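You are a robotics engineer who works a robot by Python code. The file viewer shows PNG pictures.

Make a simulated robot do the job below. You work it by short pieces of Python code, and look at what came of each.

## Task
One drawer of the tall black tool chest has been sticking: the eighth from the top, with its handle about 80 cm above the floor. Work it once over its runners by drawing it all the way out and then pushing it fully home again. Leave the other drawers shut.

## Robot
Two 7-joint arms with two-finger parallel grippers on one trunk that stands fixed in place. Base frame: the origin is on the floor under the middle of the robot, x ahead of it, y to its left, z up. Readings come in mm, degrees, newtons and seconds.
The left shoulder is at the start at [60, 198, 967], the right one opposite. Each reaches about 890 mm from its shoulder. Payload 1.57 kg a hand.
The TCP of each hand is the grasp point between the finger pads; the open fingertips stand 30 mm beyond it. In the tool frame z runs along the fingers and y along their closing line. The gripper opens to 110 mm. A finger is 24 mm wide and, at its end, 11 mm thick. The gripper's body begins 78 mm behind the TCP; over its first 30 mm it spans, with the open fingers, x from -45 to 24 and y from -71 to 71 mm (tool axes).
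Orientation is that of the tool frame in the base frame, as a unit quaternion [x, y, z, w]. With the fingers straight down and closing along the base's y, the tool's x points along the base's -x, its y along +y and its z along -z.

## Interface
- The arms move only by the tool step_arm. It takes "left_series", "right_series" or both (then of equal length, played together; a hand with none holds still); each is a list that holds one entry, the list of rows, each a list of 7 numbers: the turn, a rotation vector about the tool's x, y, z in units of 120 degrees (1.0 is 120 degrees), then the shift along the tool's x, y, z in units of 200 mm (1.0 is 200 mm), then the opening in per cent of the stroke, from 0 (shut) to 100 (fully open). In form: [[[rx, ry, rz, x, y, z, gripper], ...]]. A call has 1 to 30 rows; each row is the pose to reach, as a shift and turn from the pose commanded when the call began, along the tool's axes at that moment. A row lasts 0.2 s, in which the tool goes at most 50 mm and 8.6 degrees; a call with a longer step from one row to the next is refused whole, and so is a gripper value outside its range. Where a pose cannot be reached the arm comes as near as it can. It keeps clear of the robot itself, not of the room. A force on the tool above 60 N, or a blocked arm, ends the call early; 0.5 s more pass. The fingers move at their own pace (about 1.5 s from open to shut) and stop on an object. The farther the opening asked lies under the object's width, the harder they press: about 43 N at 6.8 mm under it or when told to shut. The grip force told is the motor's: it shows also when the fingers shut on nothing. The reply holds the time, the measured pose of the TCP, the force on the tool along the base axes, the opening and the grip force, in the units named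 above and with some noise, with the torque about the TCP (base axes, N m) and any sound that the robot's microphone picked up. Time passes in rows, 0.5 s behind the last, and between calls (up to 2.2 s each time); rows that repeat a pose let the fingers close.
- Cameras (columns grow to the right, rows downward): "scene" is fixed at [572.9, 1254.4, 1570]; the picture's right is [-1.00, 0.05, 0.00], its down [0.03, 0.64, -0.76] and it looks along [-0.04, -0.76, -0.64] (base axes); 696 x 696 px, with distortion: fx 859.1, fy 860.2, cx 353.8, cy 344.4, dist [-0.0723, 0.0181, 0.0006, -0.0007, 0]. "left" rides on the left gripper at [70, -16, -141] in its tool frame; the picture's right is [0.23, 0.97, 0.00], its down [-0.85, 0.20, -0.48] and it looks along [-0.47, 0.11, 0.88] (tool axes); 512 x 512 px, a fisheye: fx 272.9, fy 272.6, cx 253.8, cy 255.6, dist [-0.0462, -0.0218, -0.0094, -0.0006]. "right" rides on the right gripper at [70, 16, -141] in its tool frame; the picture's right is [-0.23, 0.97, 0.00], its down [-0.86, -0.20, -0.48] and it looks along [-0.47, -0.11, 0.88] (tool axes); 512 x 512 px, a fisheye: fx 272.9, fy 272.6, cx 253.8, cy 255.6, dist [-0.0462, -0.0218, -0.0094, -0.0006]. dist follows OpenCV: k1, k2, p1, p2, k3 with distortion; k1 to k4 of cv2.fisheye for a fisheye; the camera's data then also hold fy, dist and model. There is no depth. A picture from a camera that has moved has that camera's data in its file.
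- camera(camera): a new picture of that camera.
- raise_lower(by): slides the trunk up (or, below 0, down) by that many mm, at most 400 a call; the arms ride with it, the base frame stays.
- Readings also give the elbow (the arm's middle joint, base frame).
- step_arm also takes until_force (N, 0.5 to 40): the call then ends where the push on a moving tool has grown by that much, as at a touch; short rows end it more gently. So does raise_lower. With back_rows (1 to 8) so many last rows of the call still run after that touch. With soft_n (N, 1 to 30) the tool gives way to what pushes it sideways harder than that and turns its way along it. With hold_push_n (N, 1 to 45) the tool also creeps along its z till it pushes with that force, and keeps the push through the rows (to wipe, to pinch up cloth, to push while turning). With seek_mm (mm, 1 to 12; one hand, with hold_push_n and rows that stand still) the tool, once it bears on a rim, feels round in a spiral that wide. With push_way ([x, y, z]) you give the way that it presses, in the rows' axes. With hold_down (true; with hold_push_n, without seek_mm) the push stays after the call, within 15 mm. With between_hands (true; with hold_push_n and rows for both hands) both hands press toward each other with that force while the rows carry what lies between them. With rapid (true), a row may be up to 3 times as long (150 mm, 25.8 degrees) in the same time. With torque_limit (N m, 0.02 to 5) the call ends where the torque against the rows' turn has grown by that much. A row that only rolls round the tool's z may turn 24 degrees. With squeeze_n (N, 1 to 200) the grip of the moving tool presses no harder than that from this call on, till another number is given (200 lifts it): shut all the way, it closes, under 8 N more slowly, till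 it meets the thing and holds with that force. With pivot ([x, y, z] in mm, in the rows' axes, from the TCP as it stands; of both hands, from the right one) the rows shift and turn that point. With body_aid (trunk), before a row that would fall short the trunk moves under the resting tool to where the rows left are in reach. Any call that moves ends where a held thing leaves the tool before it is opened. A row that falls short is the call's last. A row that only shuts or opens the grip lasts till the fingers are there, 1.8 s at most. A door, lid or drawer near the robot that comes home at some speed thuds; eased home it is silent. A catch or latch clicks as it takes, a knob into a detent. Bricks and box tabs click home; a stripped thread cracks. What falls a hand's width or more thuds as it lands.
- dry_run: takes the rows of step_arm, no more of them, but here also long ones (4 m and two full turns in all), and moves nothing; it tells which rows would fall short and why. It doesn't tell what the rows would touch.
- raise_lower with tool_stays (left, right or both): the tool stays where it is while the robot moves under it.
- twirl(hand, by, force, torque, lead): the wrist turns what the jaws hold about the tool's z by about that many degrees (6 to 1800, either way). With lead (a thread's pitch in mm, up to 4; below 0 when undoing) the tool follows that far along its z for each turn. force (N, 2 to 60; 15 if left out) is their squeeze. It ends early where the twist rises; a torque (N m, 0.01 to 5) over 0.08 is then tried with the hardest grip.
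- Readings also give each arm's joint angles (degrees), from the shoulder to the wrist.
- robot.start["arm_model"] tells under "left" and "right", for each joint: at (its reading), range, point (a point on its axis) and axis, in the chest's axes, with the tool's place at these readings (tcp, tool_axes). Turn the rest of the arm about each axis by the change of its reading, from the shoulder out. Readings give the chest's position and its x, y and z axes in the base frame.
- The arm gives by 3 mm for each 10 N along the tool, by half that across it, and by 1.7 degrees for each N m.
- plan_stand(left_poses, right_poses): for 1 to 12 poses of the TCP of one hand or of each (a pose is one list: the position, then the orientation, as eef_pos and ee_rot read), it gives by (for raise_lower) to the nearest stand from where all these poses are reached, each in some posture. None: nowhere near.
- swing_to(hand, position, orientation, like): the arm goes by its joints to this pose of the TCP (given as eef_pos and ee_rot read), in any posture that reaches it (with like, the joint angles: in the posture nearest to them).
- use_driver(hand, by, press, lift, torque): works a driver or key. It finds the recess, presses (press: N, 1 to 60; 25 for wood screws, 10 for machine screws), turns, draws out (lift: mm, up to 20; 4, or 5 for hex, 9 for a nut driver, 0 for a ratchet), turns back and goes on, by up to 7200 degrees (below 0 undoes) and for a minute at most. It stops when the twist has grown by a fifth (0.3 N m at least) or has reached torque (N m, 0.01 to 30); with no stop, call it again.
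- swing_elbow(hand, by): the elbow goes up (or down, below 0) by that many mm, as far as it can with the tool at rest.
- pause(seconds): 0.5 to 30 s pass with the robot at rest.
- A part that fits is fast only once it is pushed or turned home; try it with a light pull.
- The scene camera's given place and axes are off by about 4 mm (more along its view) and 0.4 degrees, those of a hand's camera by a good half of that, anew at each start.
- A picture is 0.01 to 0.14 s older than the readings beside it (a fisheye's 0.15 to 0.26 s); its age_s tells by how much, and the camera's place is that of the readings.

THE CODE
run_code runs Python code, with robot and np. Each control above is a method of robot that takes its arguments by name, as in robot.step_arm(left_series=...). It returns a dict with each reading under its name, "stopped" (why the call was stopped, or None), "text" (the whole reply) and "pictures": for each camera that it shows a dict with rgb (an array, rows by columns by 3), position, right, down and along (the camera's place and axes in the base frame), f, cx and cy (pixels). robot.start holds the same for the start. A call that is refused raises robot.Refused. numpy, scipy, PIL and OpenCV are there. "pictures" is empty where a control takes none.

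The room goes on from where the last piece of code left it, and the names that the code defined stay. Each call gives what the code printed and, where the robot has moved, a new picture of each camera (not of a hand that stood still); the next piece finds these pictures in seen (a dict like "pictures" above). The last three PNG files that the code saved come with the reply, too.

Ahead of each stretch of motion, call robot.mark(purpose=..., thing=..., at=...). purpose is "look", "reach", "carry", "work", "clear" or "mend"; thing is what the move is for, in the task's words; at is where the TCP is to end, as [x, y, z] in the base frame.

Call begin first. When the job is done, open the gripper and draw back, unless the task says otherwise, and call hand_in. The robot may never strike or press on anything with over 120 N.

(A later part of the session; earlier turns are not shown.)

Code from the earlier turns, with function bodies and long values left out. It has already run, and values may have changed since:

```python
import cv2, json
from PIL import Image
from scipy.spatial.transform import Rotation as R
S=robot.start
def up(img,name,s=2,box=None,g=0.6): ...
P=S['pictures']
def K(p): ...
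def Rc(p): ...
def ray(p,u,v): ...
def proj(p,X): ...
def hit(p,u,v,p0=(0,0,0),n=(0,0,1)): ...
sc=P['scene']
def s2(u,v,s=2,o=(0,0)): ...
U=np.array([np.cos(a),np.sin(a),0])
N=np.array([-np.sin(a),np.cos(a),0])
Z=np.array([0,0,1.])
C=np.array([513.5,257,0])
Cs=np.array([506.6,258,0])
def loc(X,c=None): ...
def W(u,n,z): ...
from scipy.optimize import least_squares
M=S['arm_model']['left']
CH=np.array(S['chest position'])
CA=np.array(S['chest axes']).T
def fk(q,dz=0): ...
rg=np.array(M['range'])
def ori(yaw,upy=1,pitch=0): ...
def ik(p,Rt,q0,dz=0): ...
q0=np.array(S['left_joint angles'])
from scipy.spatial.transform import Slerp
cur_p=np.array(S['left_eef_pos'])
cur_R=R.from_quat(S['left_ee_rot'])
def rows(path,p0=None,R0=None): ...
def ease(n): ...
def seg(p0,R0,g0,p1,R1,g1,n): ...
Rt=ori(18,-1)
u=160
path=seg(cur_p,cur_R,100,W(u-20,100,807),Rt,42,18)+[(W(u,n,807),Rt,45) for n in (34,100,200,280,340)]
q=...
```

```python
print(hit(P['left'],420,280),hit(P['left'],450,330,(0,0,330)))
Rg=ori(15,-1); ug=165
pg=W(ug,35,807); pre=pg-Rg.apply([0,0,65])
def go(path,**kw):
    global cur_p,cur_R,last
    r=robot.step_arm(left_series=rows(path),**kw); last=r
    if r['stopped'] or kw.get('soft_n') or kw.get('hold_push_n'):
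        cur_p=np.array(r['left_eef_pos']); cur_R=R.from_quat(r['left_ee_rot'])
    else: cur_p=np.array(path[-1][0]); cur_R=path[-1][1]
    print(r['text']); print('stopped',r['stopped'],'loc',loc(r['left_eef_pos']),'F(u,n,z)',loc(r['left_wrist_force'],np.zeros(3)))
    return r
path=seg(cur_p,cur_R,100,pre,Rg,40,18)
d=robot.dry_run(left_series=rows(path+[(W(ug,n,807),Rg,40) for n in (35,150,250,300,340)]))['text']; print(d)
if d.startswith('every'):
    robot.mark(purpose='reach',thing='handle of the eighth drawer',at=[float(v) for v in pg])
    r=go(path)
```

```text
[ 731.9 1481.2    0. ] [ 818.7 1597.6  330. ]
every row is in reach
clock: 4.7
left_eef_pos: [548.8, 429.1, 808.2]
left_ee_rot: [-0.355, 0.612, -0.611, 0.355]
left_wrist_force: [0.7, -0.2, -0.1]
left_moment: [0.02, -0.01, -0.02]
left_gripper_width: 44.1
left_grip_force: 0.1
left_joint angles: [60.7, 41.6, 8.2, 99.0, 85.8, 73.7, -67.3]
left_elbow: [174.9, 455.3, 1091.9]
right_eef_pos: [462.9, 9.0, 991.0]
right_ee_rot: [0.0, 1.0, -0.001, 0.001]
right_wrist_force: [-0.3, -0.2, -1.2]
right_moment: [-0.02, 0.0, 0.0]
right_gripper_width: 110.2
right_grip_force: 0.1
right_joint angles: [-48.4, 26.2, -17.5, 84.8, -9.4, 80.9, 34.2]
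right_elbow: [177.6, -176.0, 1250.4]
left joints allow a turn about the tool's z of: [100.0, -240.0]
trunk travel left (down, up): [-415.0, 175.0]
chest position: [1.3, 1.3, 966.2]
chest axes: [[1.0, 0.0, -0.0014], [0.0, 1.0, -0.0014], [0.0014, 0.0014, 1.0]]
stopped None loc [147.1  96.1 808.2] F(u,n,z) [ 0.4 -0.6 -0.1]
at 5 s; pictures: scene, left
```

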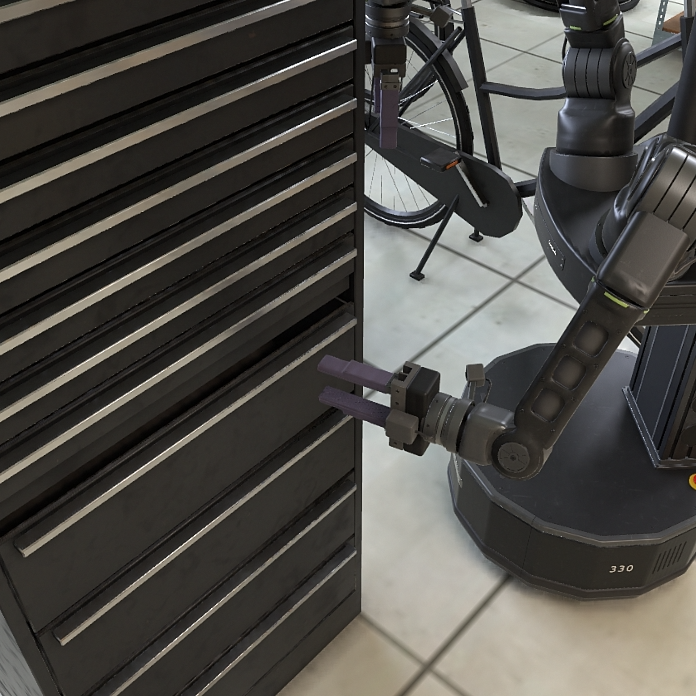

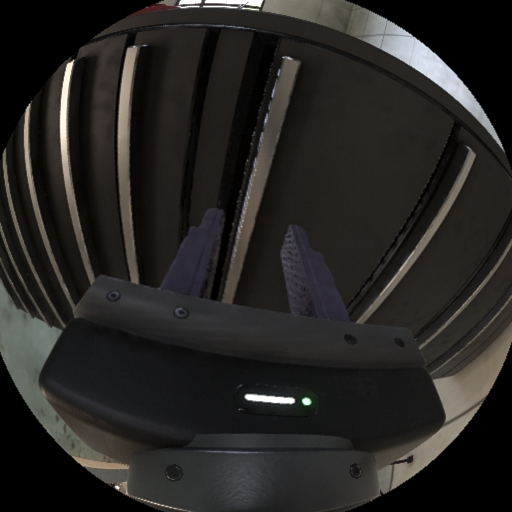

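```python
L1=seen['left']; sc1=seen['scene']
la=np.mean([robot.camera(camera='left')['pictures']['left']['rgb'].astype(float) for i in range(5)],0)
print(loc(L1['position']))
up(la,'l.png',3)
up(la,'l2.png',6,(0,40,160,330))
uu,zz=np.meshgrid(np.arange(450,-50,-.5),np.arange(1150,550,-.5))
X=C+20*N+uu.reshape(-1,1)*U+zz.reshape(-1,1)*Z
m=proj(L1,X).reshape(*uu.shape,2).astype(np.float32)
im=cv2.remap(la.astype(np.uint8),m[...,0],m[...,1],cv2.INTER_CUBIC)
for z in range(550,1150,20):
    cv2.putText(im,str(z),(960,(1150-z)*2),0,0.4,(255,0,0)); cv2.line(im,(840,(1150-z)*2),(960,(1150-z)*2),(255,0,0))
up(im,'rect.png',1)
for u_ in (60,100,165,250):
    col=im[:,int((450-u_)*2)].astype(float).mean(1); b=col>65
    print(u_,zz[:-1,0][b[1:]!=b[:-1]])
```

```text
[ 42.4 215.2 825.3]
60 [1008.5  996.5  935.5  925.   818.   806.5  634.   622.5]
100 [1081.  1066.  1008.5  995.   935.5  923.5  816.5  811.   807.   805.5
  634.   622.5]
165 [1150.  1137.  1079.  1066.5 1007.5  995.   935.   923.   818.5  805.5
  636.   622.5]
250 [1150.  1136.  1077.5 1064.5 1005.5  994.   934.5  923.   816.5  805.5
  636.   623. ]
at 5 s; pictures: l.png, l2.png, rect.png
```

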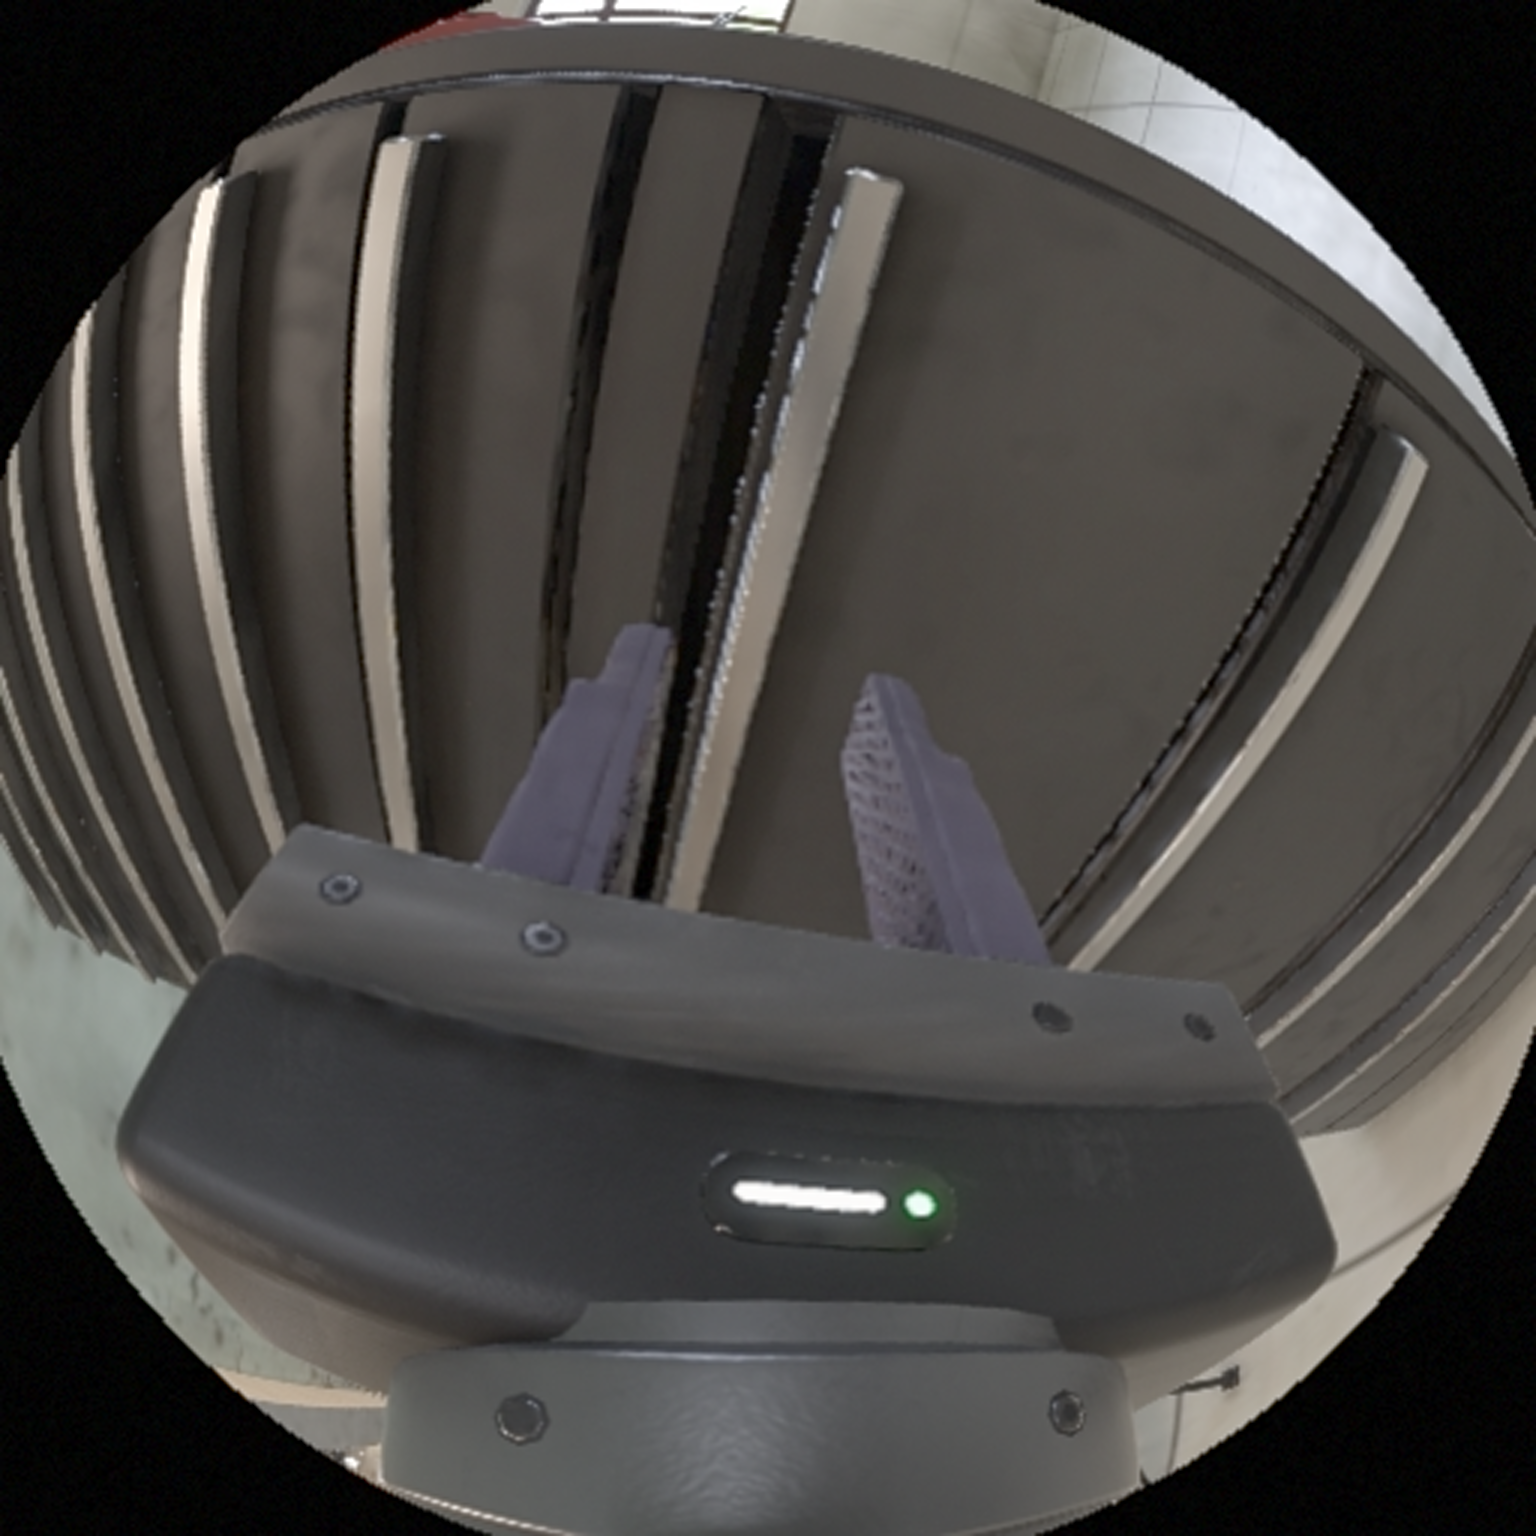

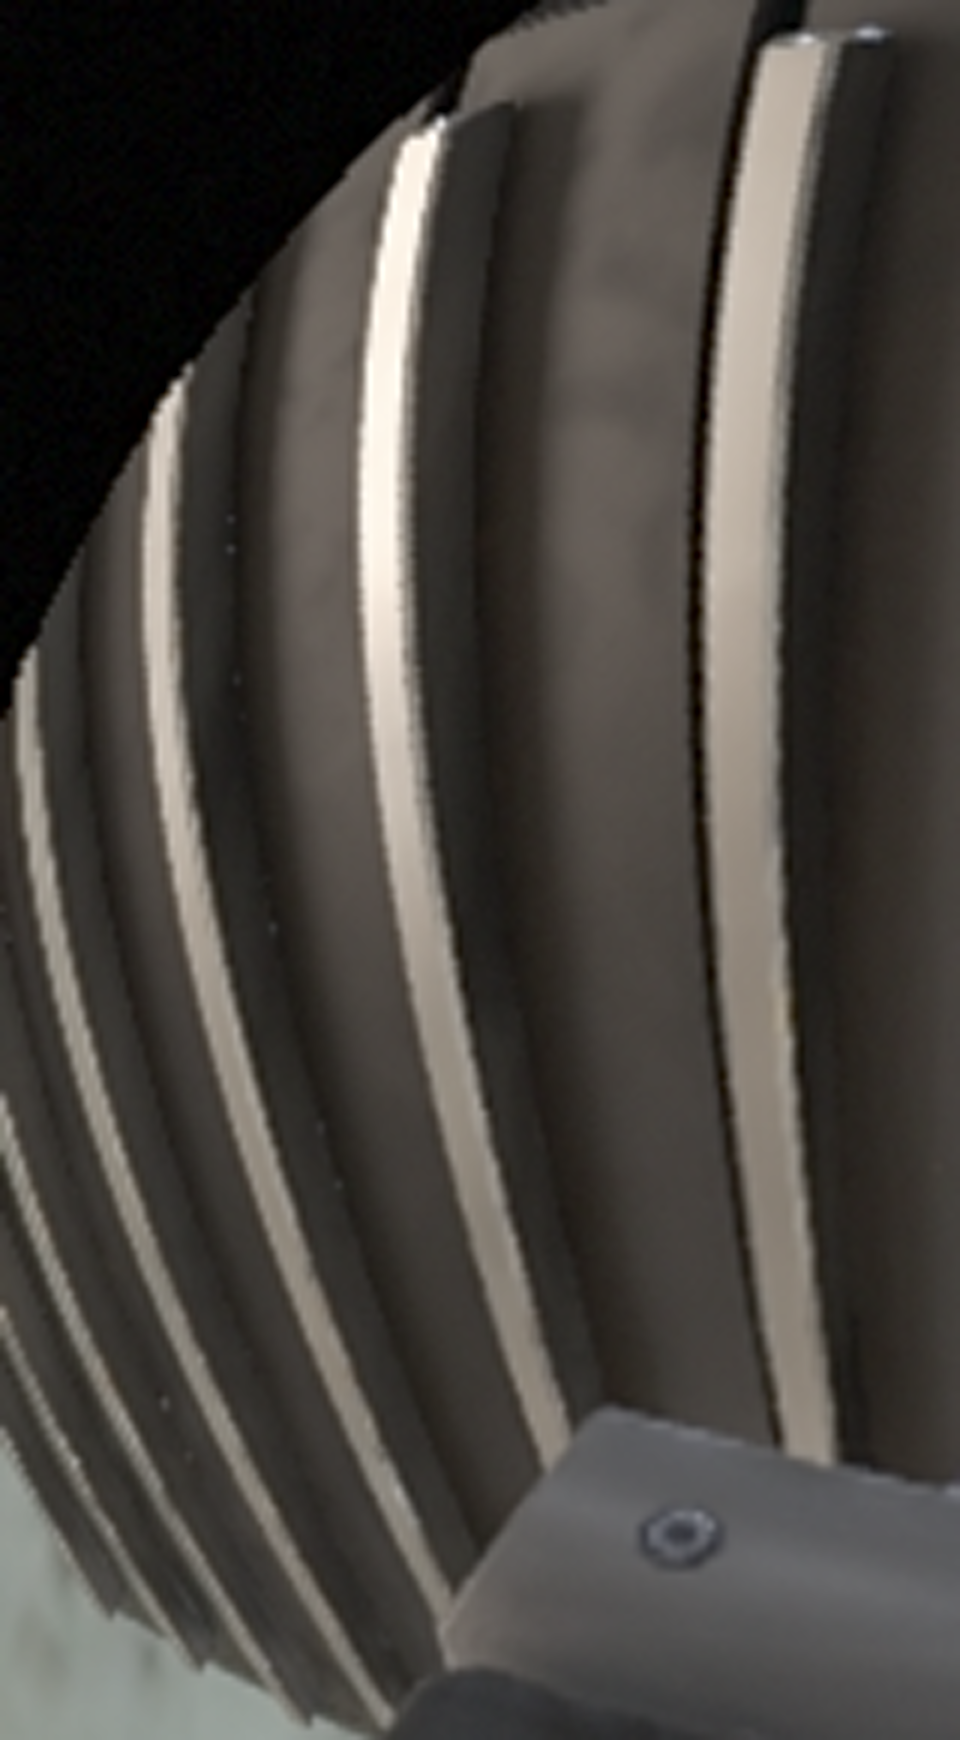

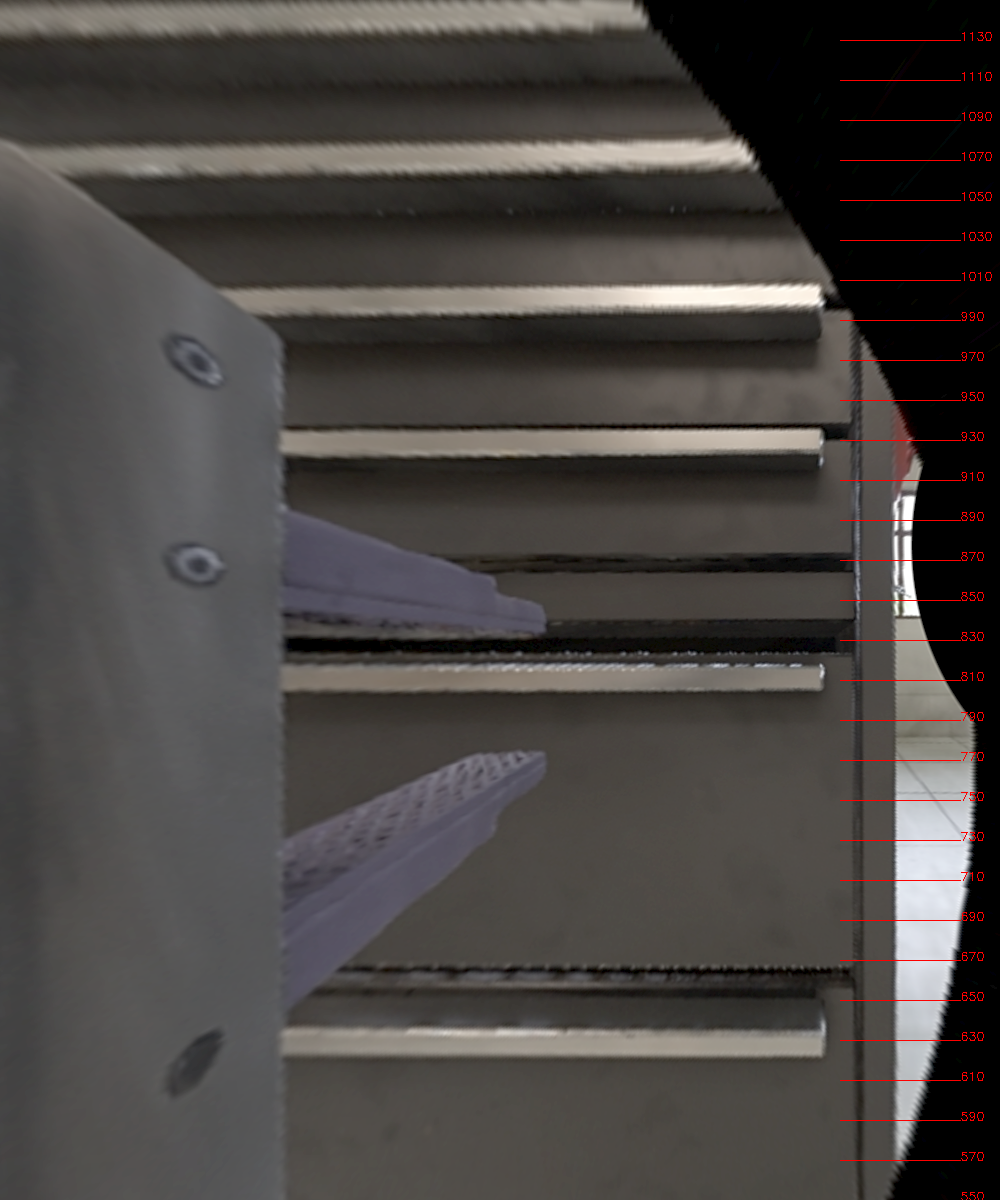

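```python
pg=W(ug,36,810)
robot.mark(purpose='reach',thing='handle of the eighth drawer',at=[float(v) for v in pg])
p0=cur_p.copy()
r=go([(p0+(pg-p0)*s,Rg,40-10*s) for s in np.arange(1,13)/12],until_force=4)
```

```text
clock: 7.6
left_eef_pos: [602.7, 396.9, 812.2]
left_ee_rot: [0.356, -0.611, 0.613, -0.353]
left_wrist_force: [-0.1, 0.7, -0.6]
left_moment: [0.02, -0.02, -0.02]
left_gripper_width: 34.6
left_grip_force: 0.1
left_joint angles: [58.2, 44.8, 14.9, 96.1, 87.9, 65.4, -67.0]
left_elbow: [194.5, 450.5, 1079.5]
right_eef_pos: [462.9, 8.9, 991.0]
right_ee_rot: [0.0, 1.0, -0.001, 0.001]
right_wrist_force: [0.1, -0.6, 0.2]
right_moment: [-0.01, 0.0, -0.01]
right_gripper_width: 110.2
right_grip_force: 0.1
right_joint angles: [-48.4, 26.2, -17.5, 84.8, -9.4, 80.9, 34.2]
right_elbow: [179.3, -175.8, 1250.3]
left joints allow a turn about the tool's z of: [100.0, -240.0]
trunk travel left (down, up): [-415.0, 175.0]
chest position: [1.5, 1.2, 965.8]
chest axes: [[1.0, 0.0, -0.0016], [0.0, 1.0, -0.0013], [0.0016, 0.0013, 1.0]]
stopped None loc [162.2  35.1 812.2] F(u,n,z) [ 0.4  0.6 -0.6]
at 8 s; pictures: scene, left
```

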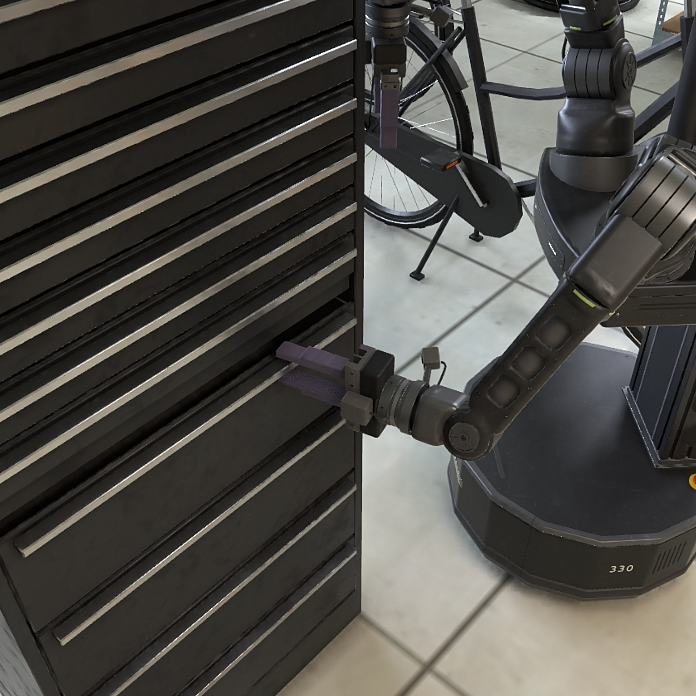

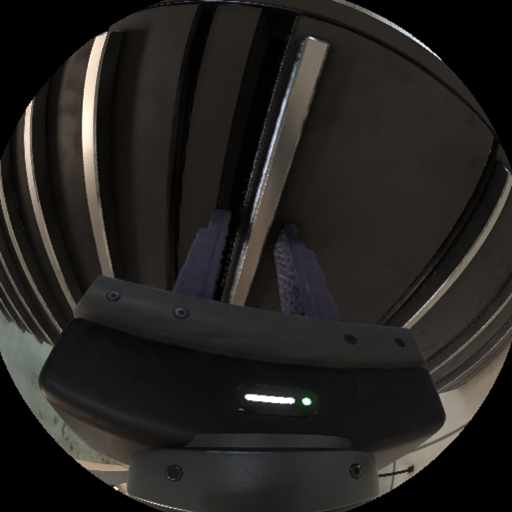

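```python
L2=seen['left']
lb=np.mean([robot.camera(camera='left')['pictures']['left']['rgb'].astype(float) for i in range(5)],0)
up(lb,'l2.png',6,(160,170,350,330))
def prof(p,img,u,n,z0,z1):
    zs=np.arange(z0,z1,.25); m=proj(p,[W(u,n,z) for z in zs]).astype(np.float32)
    v=cv2.remap(img.mean(2).astype(np.float32),m[:,0][None],m[:,1][None],cv2.INTER_LINEAR)[0]
    b=zs[v>(v.max()+np.median(v))/2]; return round(b.min(),1),round(b.max(),1)
for n in (16,18,20,22,24):
    print(n,[(prof(L1,la,165,n,z-25,z+25),prof(L2,lb,165,n,z-25,z+25)) for z in (629,811,929,1001)])
```

```text
16 [((np.float64(618.5), np.float64(631.2)), (np.float64(619.5), np.float64(632.8))), ((np.float64(805.2), np.float64(817.8)), (np.float64(804.5), np.float64(814.0))), ((np.float64(925.8), np.float64(937.0)), (np.float64(923.2), np.float64(934.5))), ((np.float64(1000.2), np.float64(1010.2)), (np.float64(996.5), np.float64(1007.0)))]
18 [((np.float64(620.8), np.float64(633.2)), (np.float64(622.5), np.float64(635.8))), ((np.float64(805.5), np.float64(817.8)), (np.float64(804.8), np.float64(814.2))), ((np.float64(924.2), np.float64(935.8)), (np.float64(921.8), np.float64(933.0))), ((np.float64(998.8), np.float64(1008.5)), (np.float64(994.2), np.float64(1004.8)))]
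20 [((np.float64(622.8), np.float64(635.2)), (np.float64(625.8), np.float64(638.5))), ((np.float64(805.8), np.float64(818.0)), (np.float64(805.2), np.float64(814.2))), ((np.float64(923.0), np.float64(934.5)), (np.float64(920.0), np.float64(931.5))), ((np.float64(996.8), np.float64(1006.5)), (np.float64(990.8), np.float64(1002.2)))]
22 [((np.float64(625.0), np.float64(636.8)), (np.float64(629.0), np.float64(641.2))), ((np.float64(806.0), np.float64(818.2)), (np.float64(805.5), np.float64(814.2))), ((np.float64(921.8), np.float64(933.5)), (np.float64(918.8), np.float64(930.0))), ((np.float64(994.8), np.float64(1004.5)), (np.float64(988.8), np.float64(999.2)))]
24 [((np.float64(626.8), np.float64(638.2)), (np.float64(632.0), np.float64(644.2))), ((np.float64(806.5), np.float64(818.2)), (np.float64(806.0), np.float64(814.5))), ((np.float64(921.0), np.float64(932.2)), (np.float64(916.8), np.float64(928.2))), ((np.float64(993.0), np.float64(1002.5)), (np.float64(987.0), np.float64(996.8)))]
at 8 s; pictures: l2.png
```

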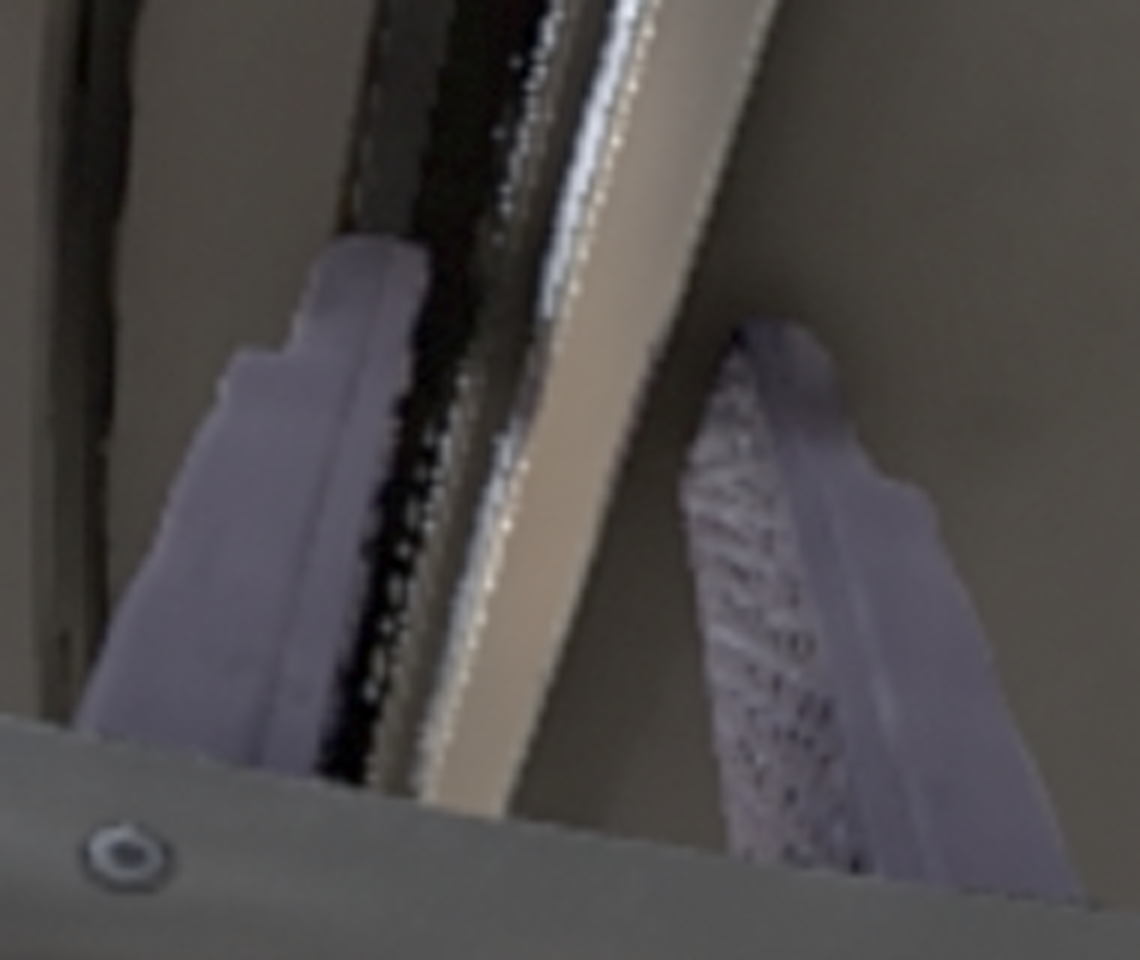

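```python
sa=np.mean([robot.camera(camera='scene')['pictures']['scene']['rgb'].astype(float) for i in range(6)],0)
tp=np.array(last['left_eef_pos']); tR=R.from_quat(last['left_ee_rot'])
box=(255,320,365,420); s=10
im=sa[box[1]:box[3],box[0]:box[2]]; im=(255*(im/255)**.6).astype(np.uint8); im=cv2.resize(im,None,fx=s,fy=s,interpolation=cv2.INTER_CUBIC)
for x in (-12,12):
    for y in (-28.3,-17.3,17.3,28.3):
        X=tp+tR.apply([x,y,30]); m=(proj(sc,X)[0]-box[:2]+.5)*s-.5
        print(x,y,loc(X),m,(proj(L2,X)[0]-(160,170)+.5)*6); cv2.circle(im,tuple(int(v) for v in m),3,(255,0,0),-1)
for n,c in ((20,(0,255,0)),(11,(0,0,255))):
  for u_ in range(40,220,10):
    for z in (805,816):
        m=(proj(sc,W(u_,n,z))[0]-box[:2]+.5)*s-.5; cv2.circle(im,tuple(int(v) for v in m),2,c,-1)
Image.fromarray(im).save('s.png')
print(loc(L2['position']))
```

```text
-12 -28.3 [181.6   9.3 840.4] [181.4 284.9] [301.  394.9]
-12 -17.3 [181.6   9.3 829.4] [186.7 348.3] [393.3 413.7]
-12 17.3 [181.4   9.2 794.8] [202.9 542.4] [681.9 473.6]
-12 28.3 [181.3   9.2 783.8] [207.9 602.5] [770.7 492.3]
12 -28.3 [158.4   3.1 840.6] [274.5 179.8] [336.2 202.3]
12 -17.3 [158.4   3.1 829.6] [279.1 242.9] [433.4 222. ]
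12 17.3 [158.2   3.  795. ] [293.3 436.3] [736.3 288.4]
12 28.3 [158.1   3.  784. ] [297.7 496.3] [828.9 310.1]
[ 58.  154.1 828.3]
at 8 s; pictures: s.png
```

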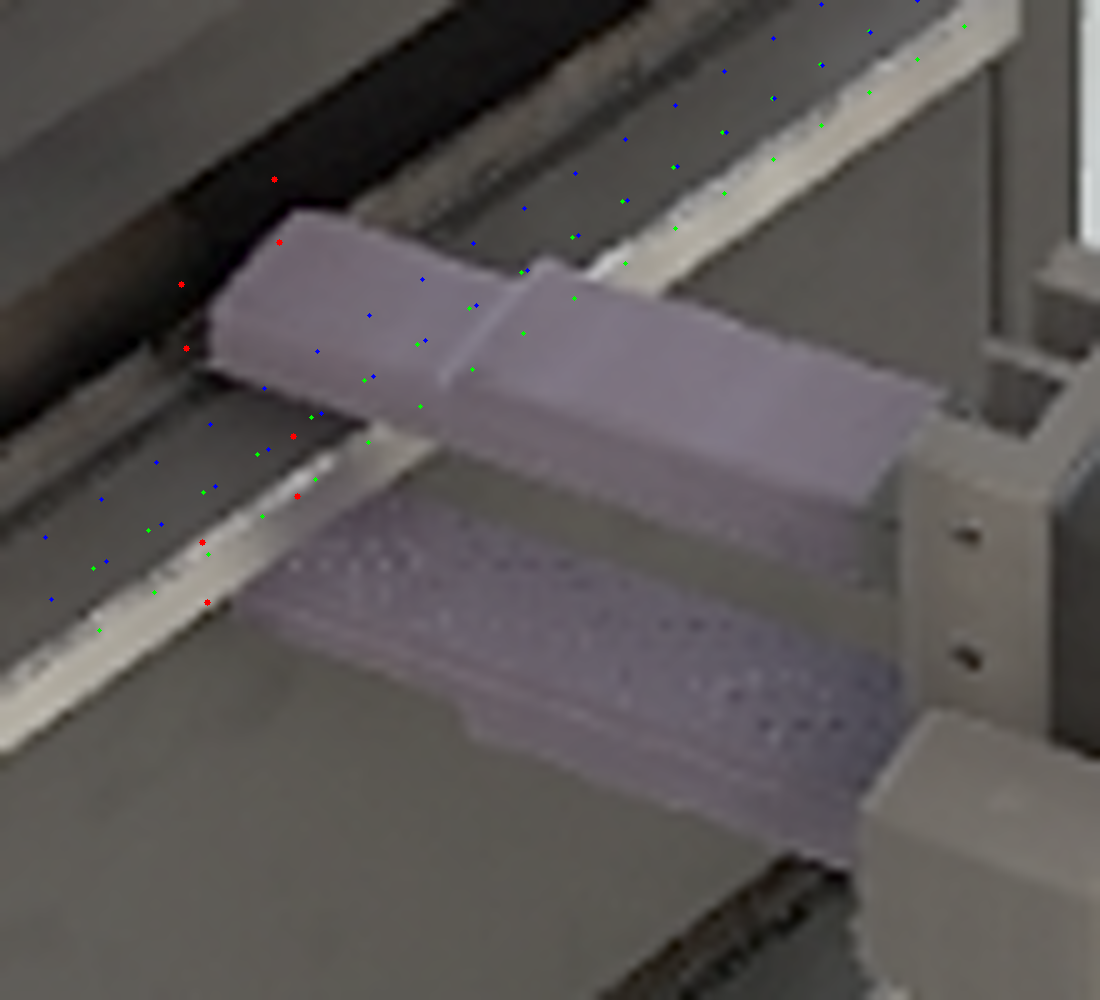

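```python
robot.mark(purpose='reach',thing='handle of the eighth drawer',at=[float(v) for v in pg])
r=go([(pg,Rg,0)])
home=np.array(r['left_eef_pos'])
```

```text
clock: 9.1
left_eef_pos: [602.2, 396.8, 809.8]
left_ee_rot: [0.356, -0.611, 0.612, -0.354]
left_wrist_force: [-1.6, -0.8, -3.7]
left_mean force: [0.13, -0.23, -0.09]
left_moment: [0.1, -0.12, -0.06]
left_gripper_width: 11.8
left_grip_force: 43.2
left_joint angles: [58.2, 44.9, 14.9, 96.2, 87.9, 65.4, -67.3]
left_elbow: [194.5, 450.5, 1079.5]
right_eef_pos: [463.0, 9.1, 991.0]
right_ee_rot: [0.0, 1.0, -0.001, 0.0]
right_wrist_force: [0.3, 0.6, -0.6]
right_mean force: [-0.03, 0.03, -0.07]
right_moment: [-0.03, -0.03, 0.0]
right_gripper_width: 110.2
right_grip_force: 0.1
right_joint angles: [-48.4, 26.2, -17.5, 84.8, -9.5, 80.9, 34.3]
right_elbow: [177.9, -175.8, 1252.6]
left joints allow a turn about the tool's z of: [100.0, -240.0]
trunk travel left (down, up): [-415.0, 175.0]
chest position: [1.8, 1.5, 965.7]
chest axes: [[1.0, 0.0, -0.002], [0.0, 1.0, -0.0016], [0.002, 0.0016, 1.0]]
stopped None loc [161.7  35.4 809.8] F(u,n,z) [-1.7  0.6 -3.7]
at 9 s; pictures: scene, left
```

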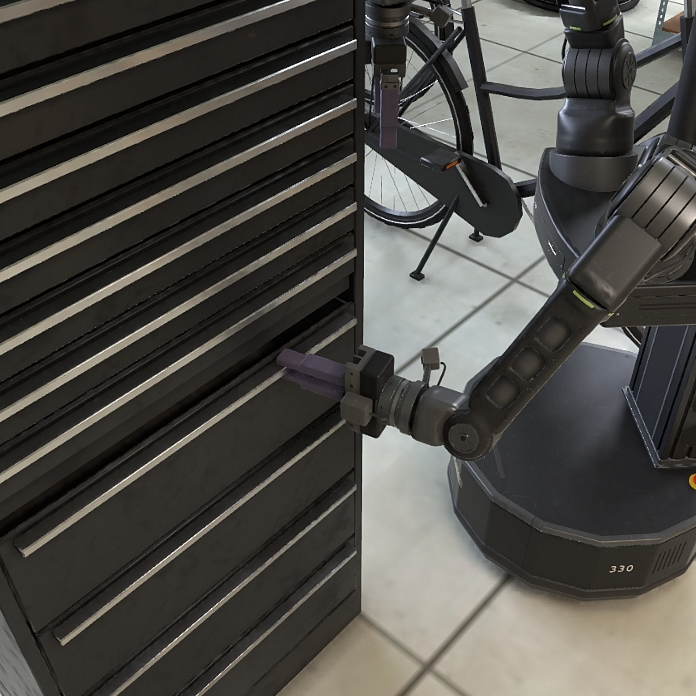

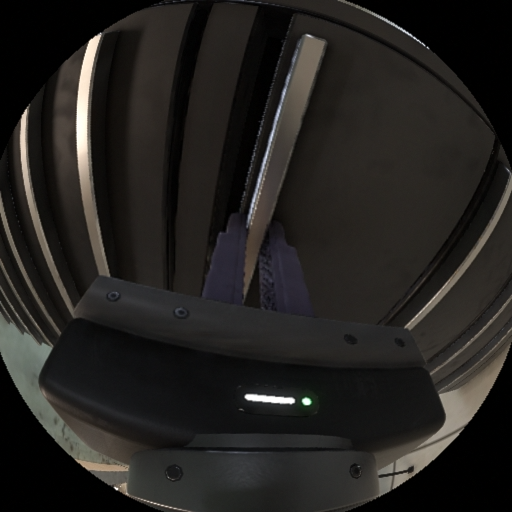

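```python
robot.mark(purpose='work',thing='eighth drawer, drawn out',at=[float(v) for v in pg+150*N])
r=go([(pg+N*d,Rg,0) for d in np.arange(1,31)*5.],until_force=35)
```

```text
clock: 15.5
left_eef_pos: [497.5, 501.0, 810.3]
left_ee_rot: [-0.352, 0.614, -0.612, 0.352]
left_wrist_force: [0.2, -3.9, -5.8]
left_moment: [0.23, 0.13, 0.04]
left_gripper_width: 11.6
left_grip_force: 42.8
left_joint angles: [86.0, 47.2, 31.5, 90.4, 63.7, 70.0, -55.8]
left_elbow: [93.0, 488.1, 1057.2]
right_eef_pos: [463.3, 9.1, 990.9]
right_ee_rot: [0.0, 1.0, -0.001, 0.001]
right_wrist_force: [0.3, -0.6, -0.7]
right_moment: [0.0, -0.02, -0.01]
right_gripper_width: 110.2
right_grip_force: 0.1
right_joint angles: [-48.3, 26.2, -17.5, 85.0, -9.4, 80.7, 34.2]
right_elbow: [177.0, -179.9, 1252.8]
left joints allow a turn about the tool's z of: [190.0, -230.0]
trunk travel left (down, up): [-415.0, 175.0]
chest position: [1.7, 1.8, 966.7]
chest axes: [[1.0, 0.0, -0.0019], [0.0, 1.0, -0.002], [0.0019, 0.002, 1.0]]
stopped None loc [162.  183.1 810.3] F(u,n,z) [-2.6 -2.9 -5.8]
at 15 s; pictures: scene, left
```

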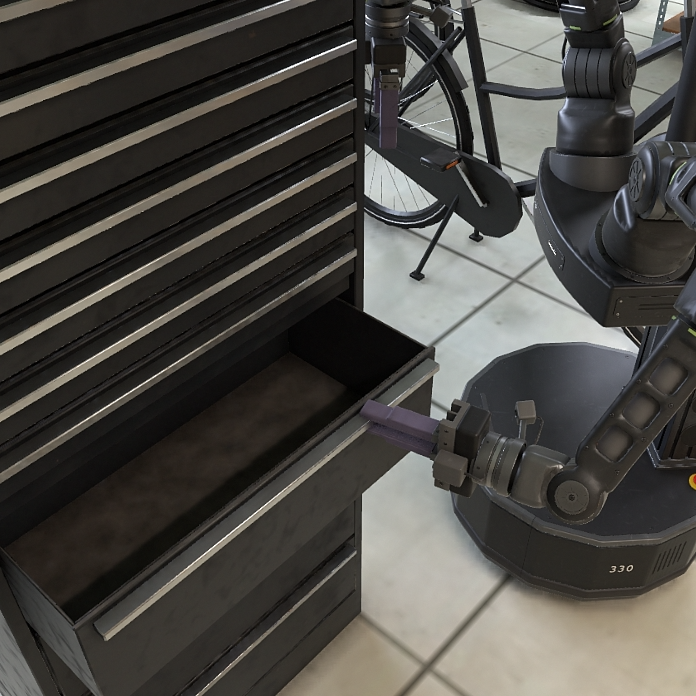

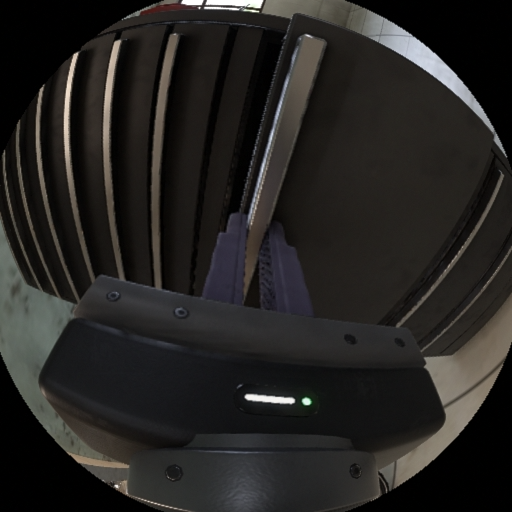

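```python
path=[(pg+N*d,Rg,0) for d in 150+np.arange(1,31)*5.]
d=robot.dry_run(left_series=rows(path))['text']; print(d)
if d.startswith('every'):
    robot.mark(purpose='work',thing='eighth drawer, drawn all the way out',at=[float(v) for v in pg+270*N])
    r=go(path,until_force=15)
```

```text
every row is in reach
clock: 19.4
left_eef_pos: [448.3, 551.9, 809.5]
left_ee_rot: [-0.352, 0.614, -0.612, 0.352]
left_wrist_force: [5.9, -2.0, -3.0]
left_moment: [0.05, -0.03, -0.35]
left_gripper_width: 11.7
left_grip_force: 42.4
left_joint angles: [99.5, 53.7, 44.6, 83.3, 48.0, 71.7, -46.2]
left_elbow: [39.5, 504.5, 1028.8]
right_eef_pos: [463.2, 8.8, 990.3]
right_ee_rot: [-0.001, 1.0, -0.001, 0.0]
right_wrist_force: [-0.2, 0.7, 0.8]
right_moment: [0.03, 0.02, -0.01]
right_gripper_width: 110.2
right_grip_force: 0.2
right_joint angles: [-48.3, 26.1, -17.5, 85.1, -9.5, 80.7, 34.2]
right_elbow: [177.0, -179.9, 1252.8]
left joints allow a turn about the tool's z of: [180.0, -220.0]
trunk travel left (down, up): [-415.0, 175.0]
chest position: [1.7, 2.4, 967.1]
chest axes: [[1.0, 0.0006, -0.002], [-0.0006, 1.0, -0.002], [0.002, 0.002, 1.0]]
stopped in row 17 (left hand): the force on the tool changed by as much as was asked; the commanded pose now lies on the row's line, as far along as the tool got
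stopped stopped in row 17 (left hand): the force on the tool changed by as much as was asked; the commanded pose now lies on the row's line, as far along as the tool got loc [163.5 253.9 809.5] F(u,n,z) [ 2.7 -5.6 -3. ]
at 19 s; pictures: scene, left
```

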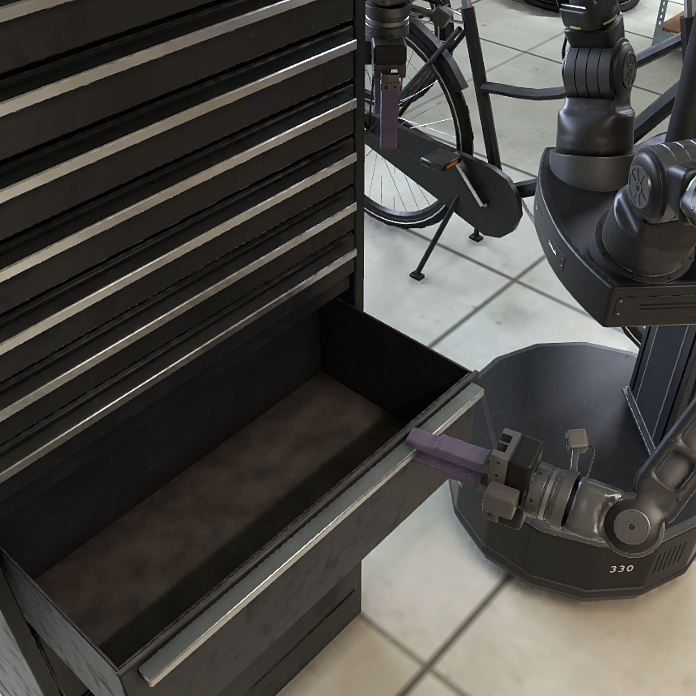

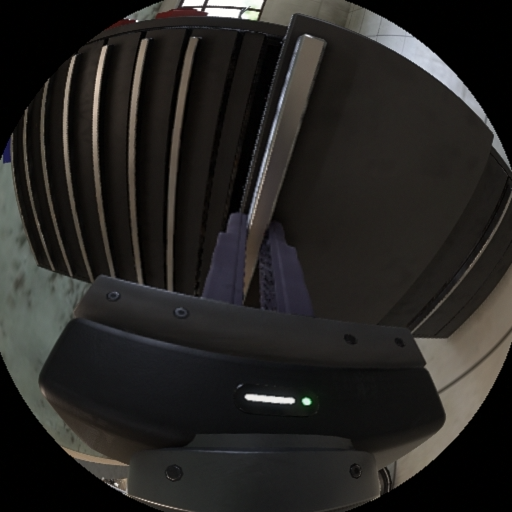

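```python
sb=np.mean([robot.camera(camera='scene')['pictures']['scene']['rgb'].astype(float) for i in range(6)],0)
up(sb,'s.png',5,(270,260,510,460),0.45)
up(seen['left']['rgb'],'l.png',2)
for u_ in (22,26,30): print(loc(hit(sc,322,372,Cs+u_*U,U),Cs))
```

```text
[ 22.  -68.5 645.2]
[ 26.  -64.6 650.3]
[ 30.  -60.6 655.3]
at 19 s; pictures: s.png, l.png
```

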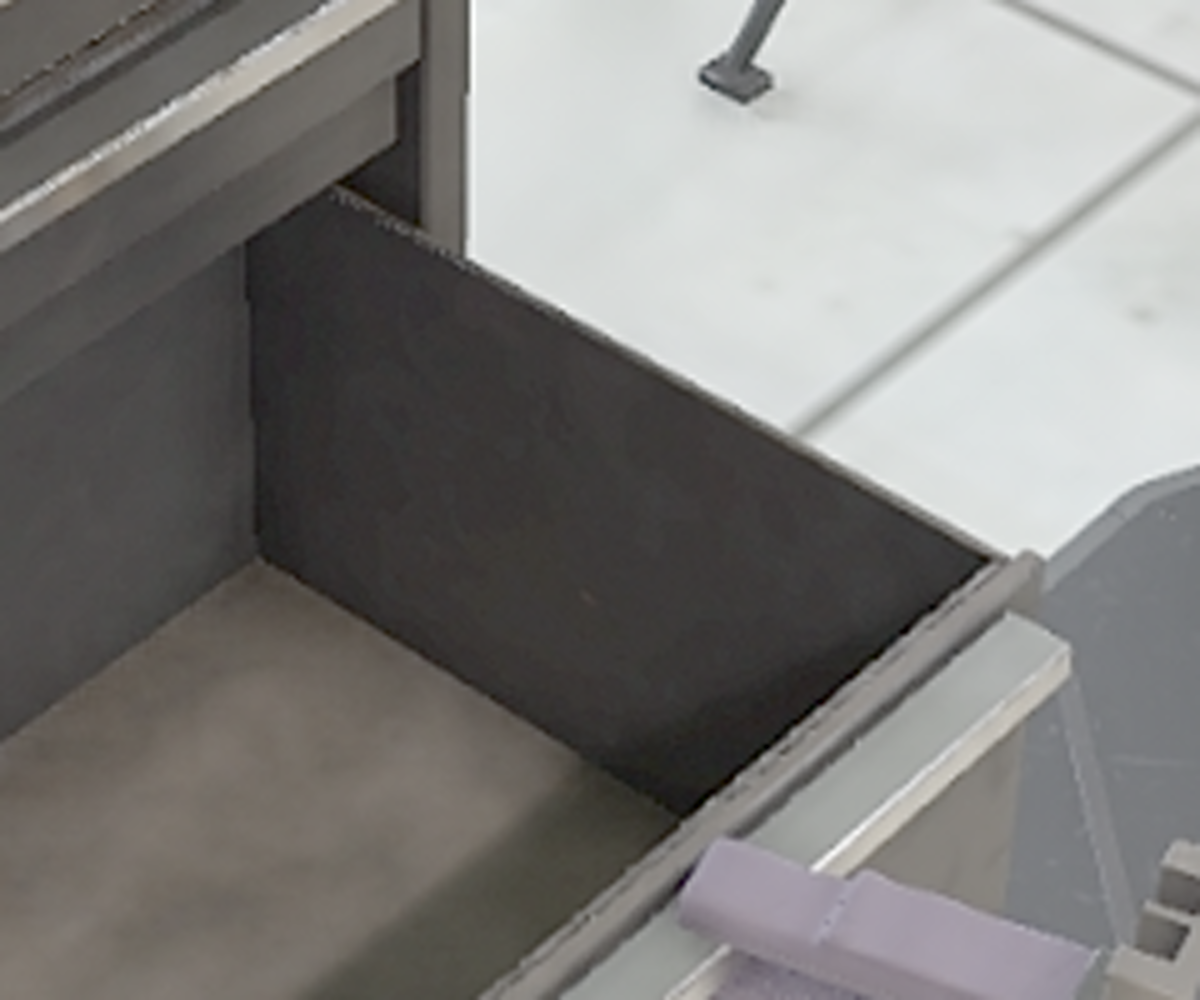

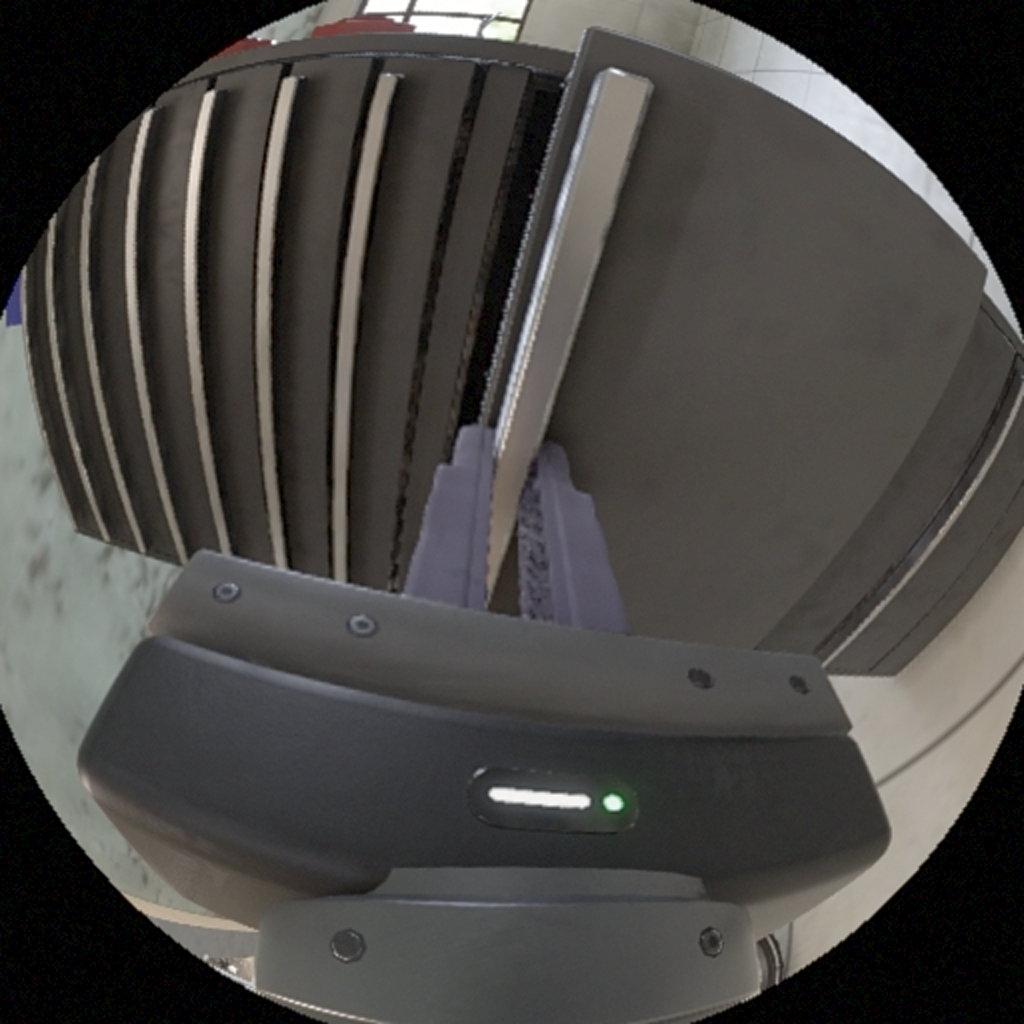

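```python
cur_R=Rg; out=(np.array(last['left_eef_pos'])-pg)@N; cur_p=pg+out*N
robot.mark(purpose='work',thing='eighth drawer, checked against its end stop',at=[float(v) for v in cur_p])
r=go([(pg+N*(out+d),Rg,0) for d in np.arange(1,12)*1.5],until_force=27)
print(loc(hit(sc,483,389,Cs+39*U,U),Cs))
up(seen['scene']['rgb'],'s.png',5,(270,260,510,460),0.45)
```

```text
clock: 22.1
left_eef_pos: [448.2, 551.9, 809.5]
left_ee_rot: [0.353, -0.613, 0.613, -0.352]
left_wrist_force: [6.3, -2.1, -3.9]
left_moment: [0.01, 0.02, 0.23]
left_gripper_width: 11.7
left_grip_force: 43.1
left_joint angles: [100.4, 54.4, 46.2, 83.5, 46.8, 70.8, -45.7]
left_elbow: [35.7, 499.0, 1024.6]
right_eef_pos: [461.0, 10.4, 990.1]
right_ee_rot: [0.0, 1.0, -0.001, 0.0]
right_wrist_force: [0.2, -0.3, -0.8]
right_moment: [-0.02, 0.02, -0.01]
right_gripper_width: 110.2
right_grip_force: 0.1
right_joint angles: [-48.4, 26.2, -17.5, 85.1, -9.5, 80.7, 34.4]
right_elbow: [180.2, -176.5, 1251.8]
left joints allow a turn about the tool's z of: [180.0, -220.0]
trunk travel left (down, up): [-415.0, 175.0]
chest position: [1.7, 2.7, 967.2]
chest axes: [[1.0, 0.0014, -0.0021], [-0.0014, 1.0, -0.0021], [0.0021, 0.0021, 1.0]]
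stopped in row 11 (left hand): the force on the tool changed by as much as was asked; the commanded pose now lies on the row's line, as far along as the tool got
stopped stopped in row 11 (left hand): the force on the tool changed by as much as was asked; the commanded pose now lies on the row's line, as far along as the tool got loc [163.5 254.  809.5] F(u,n,z) [ 2.9 -6.  -3.9]
[ 39.  239.2 811.6]
at 22 s; pictures: scene, s.png
```

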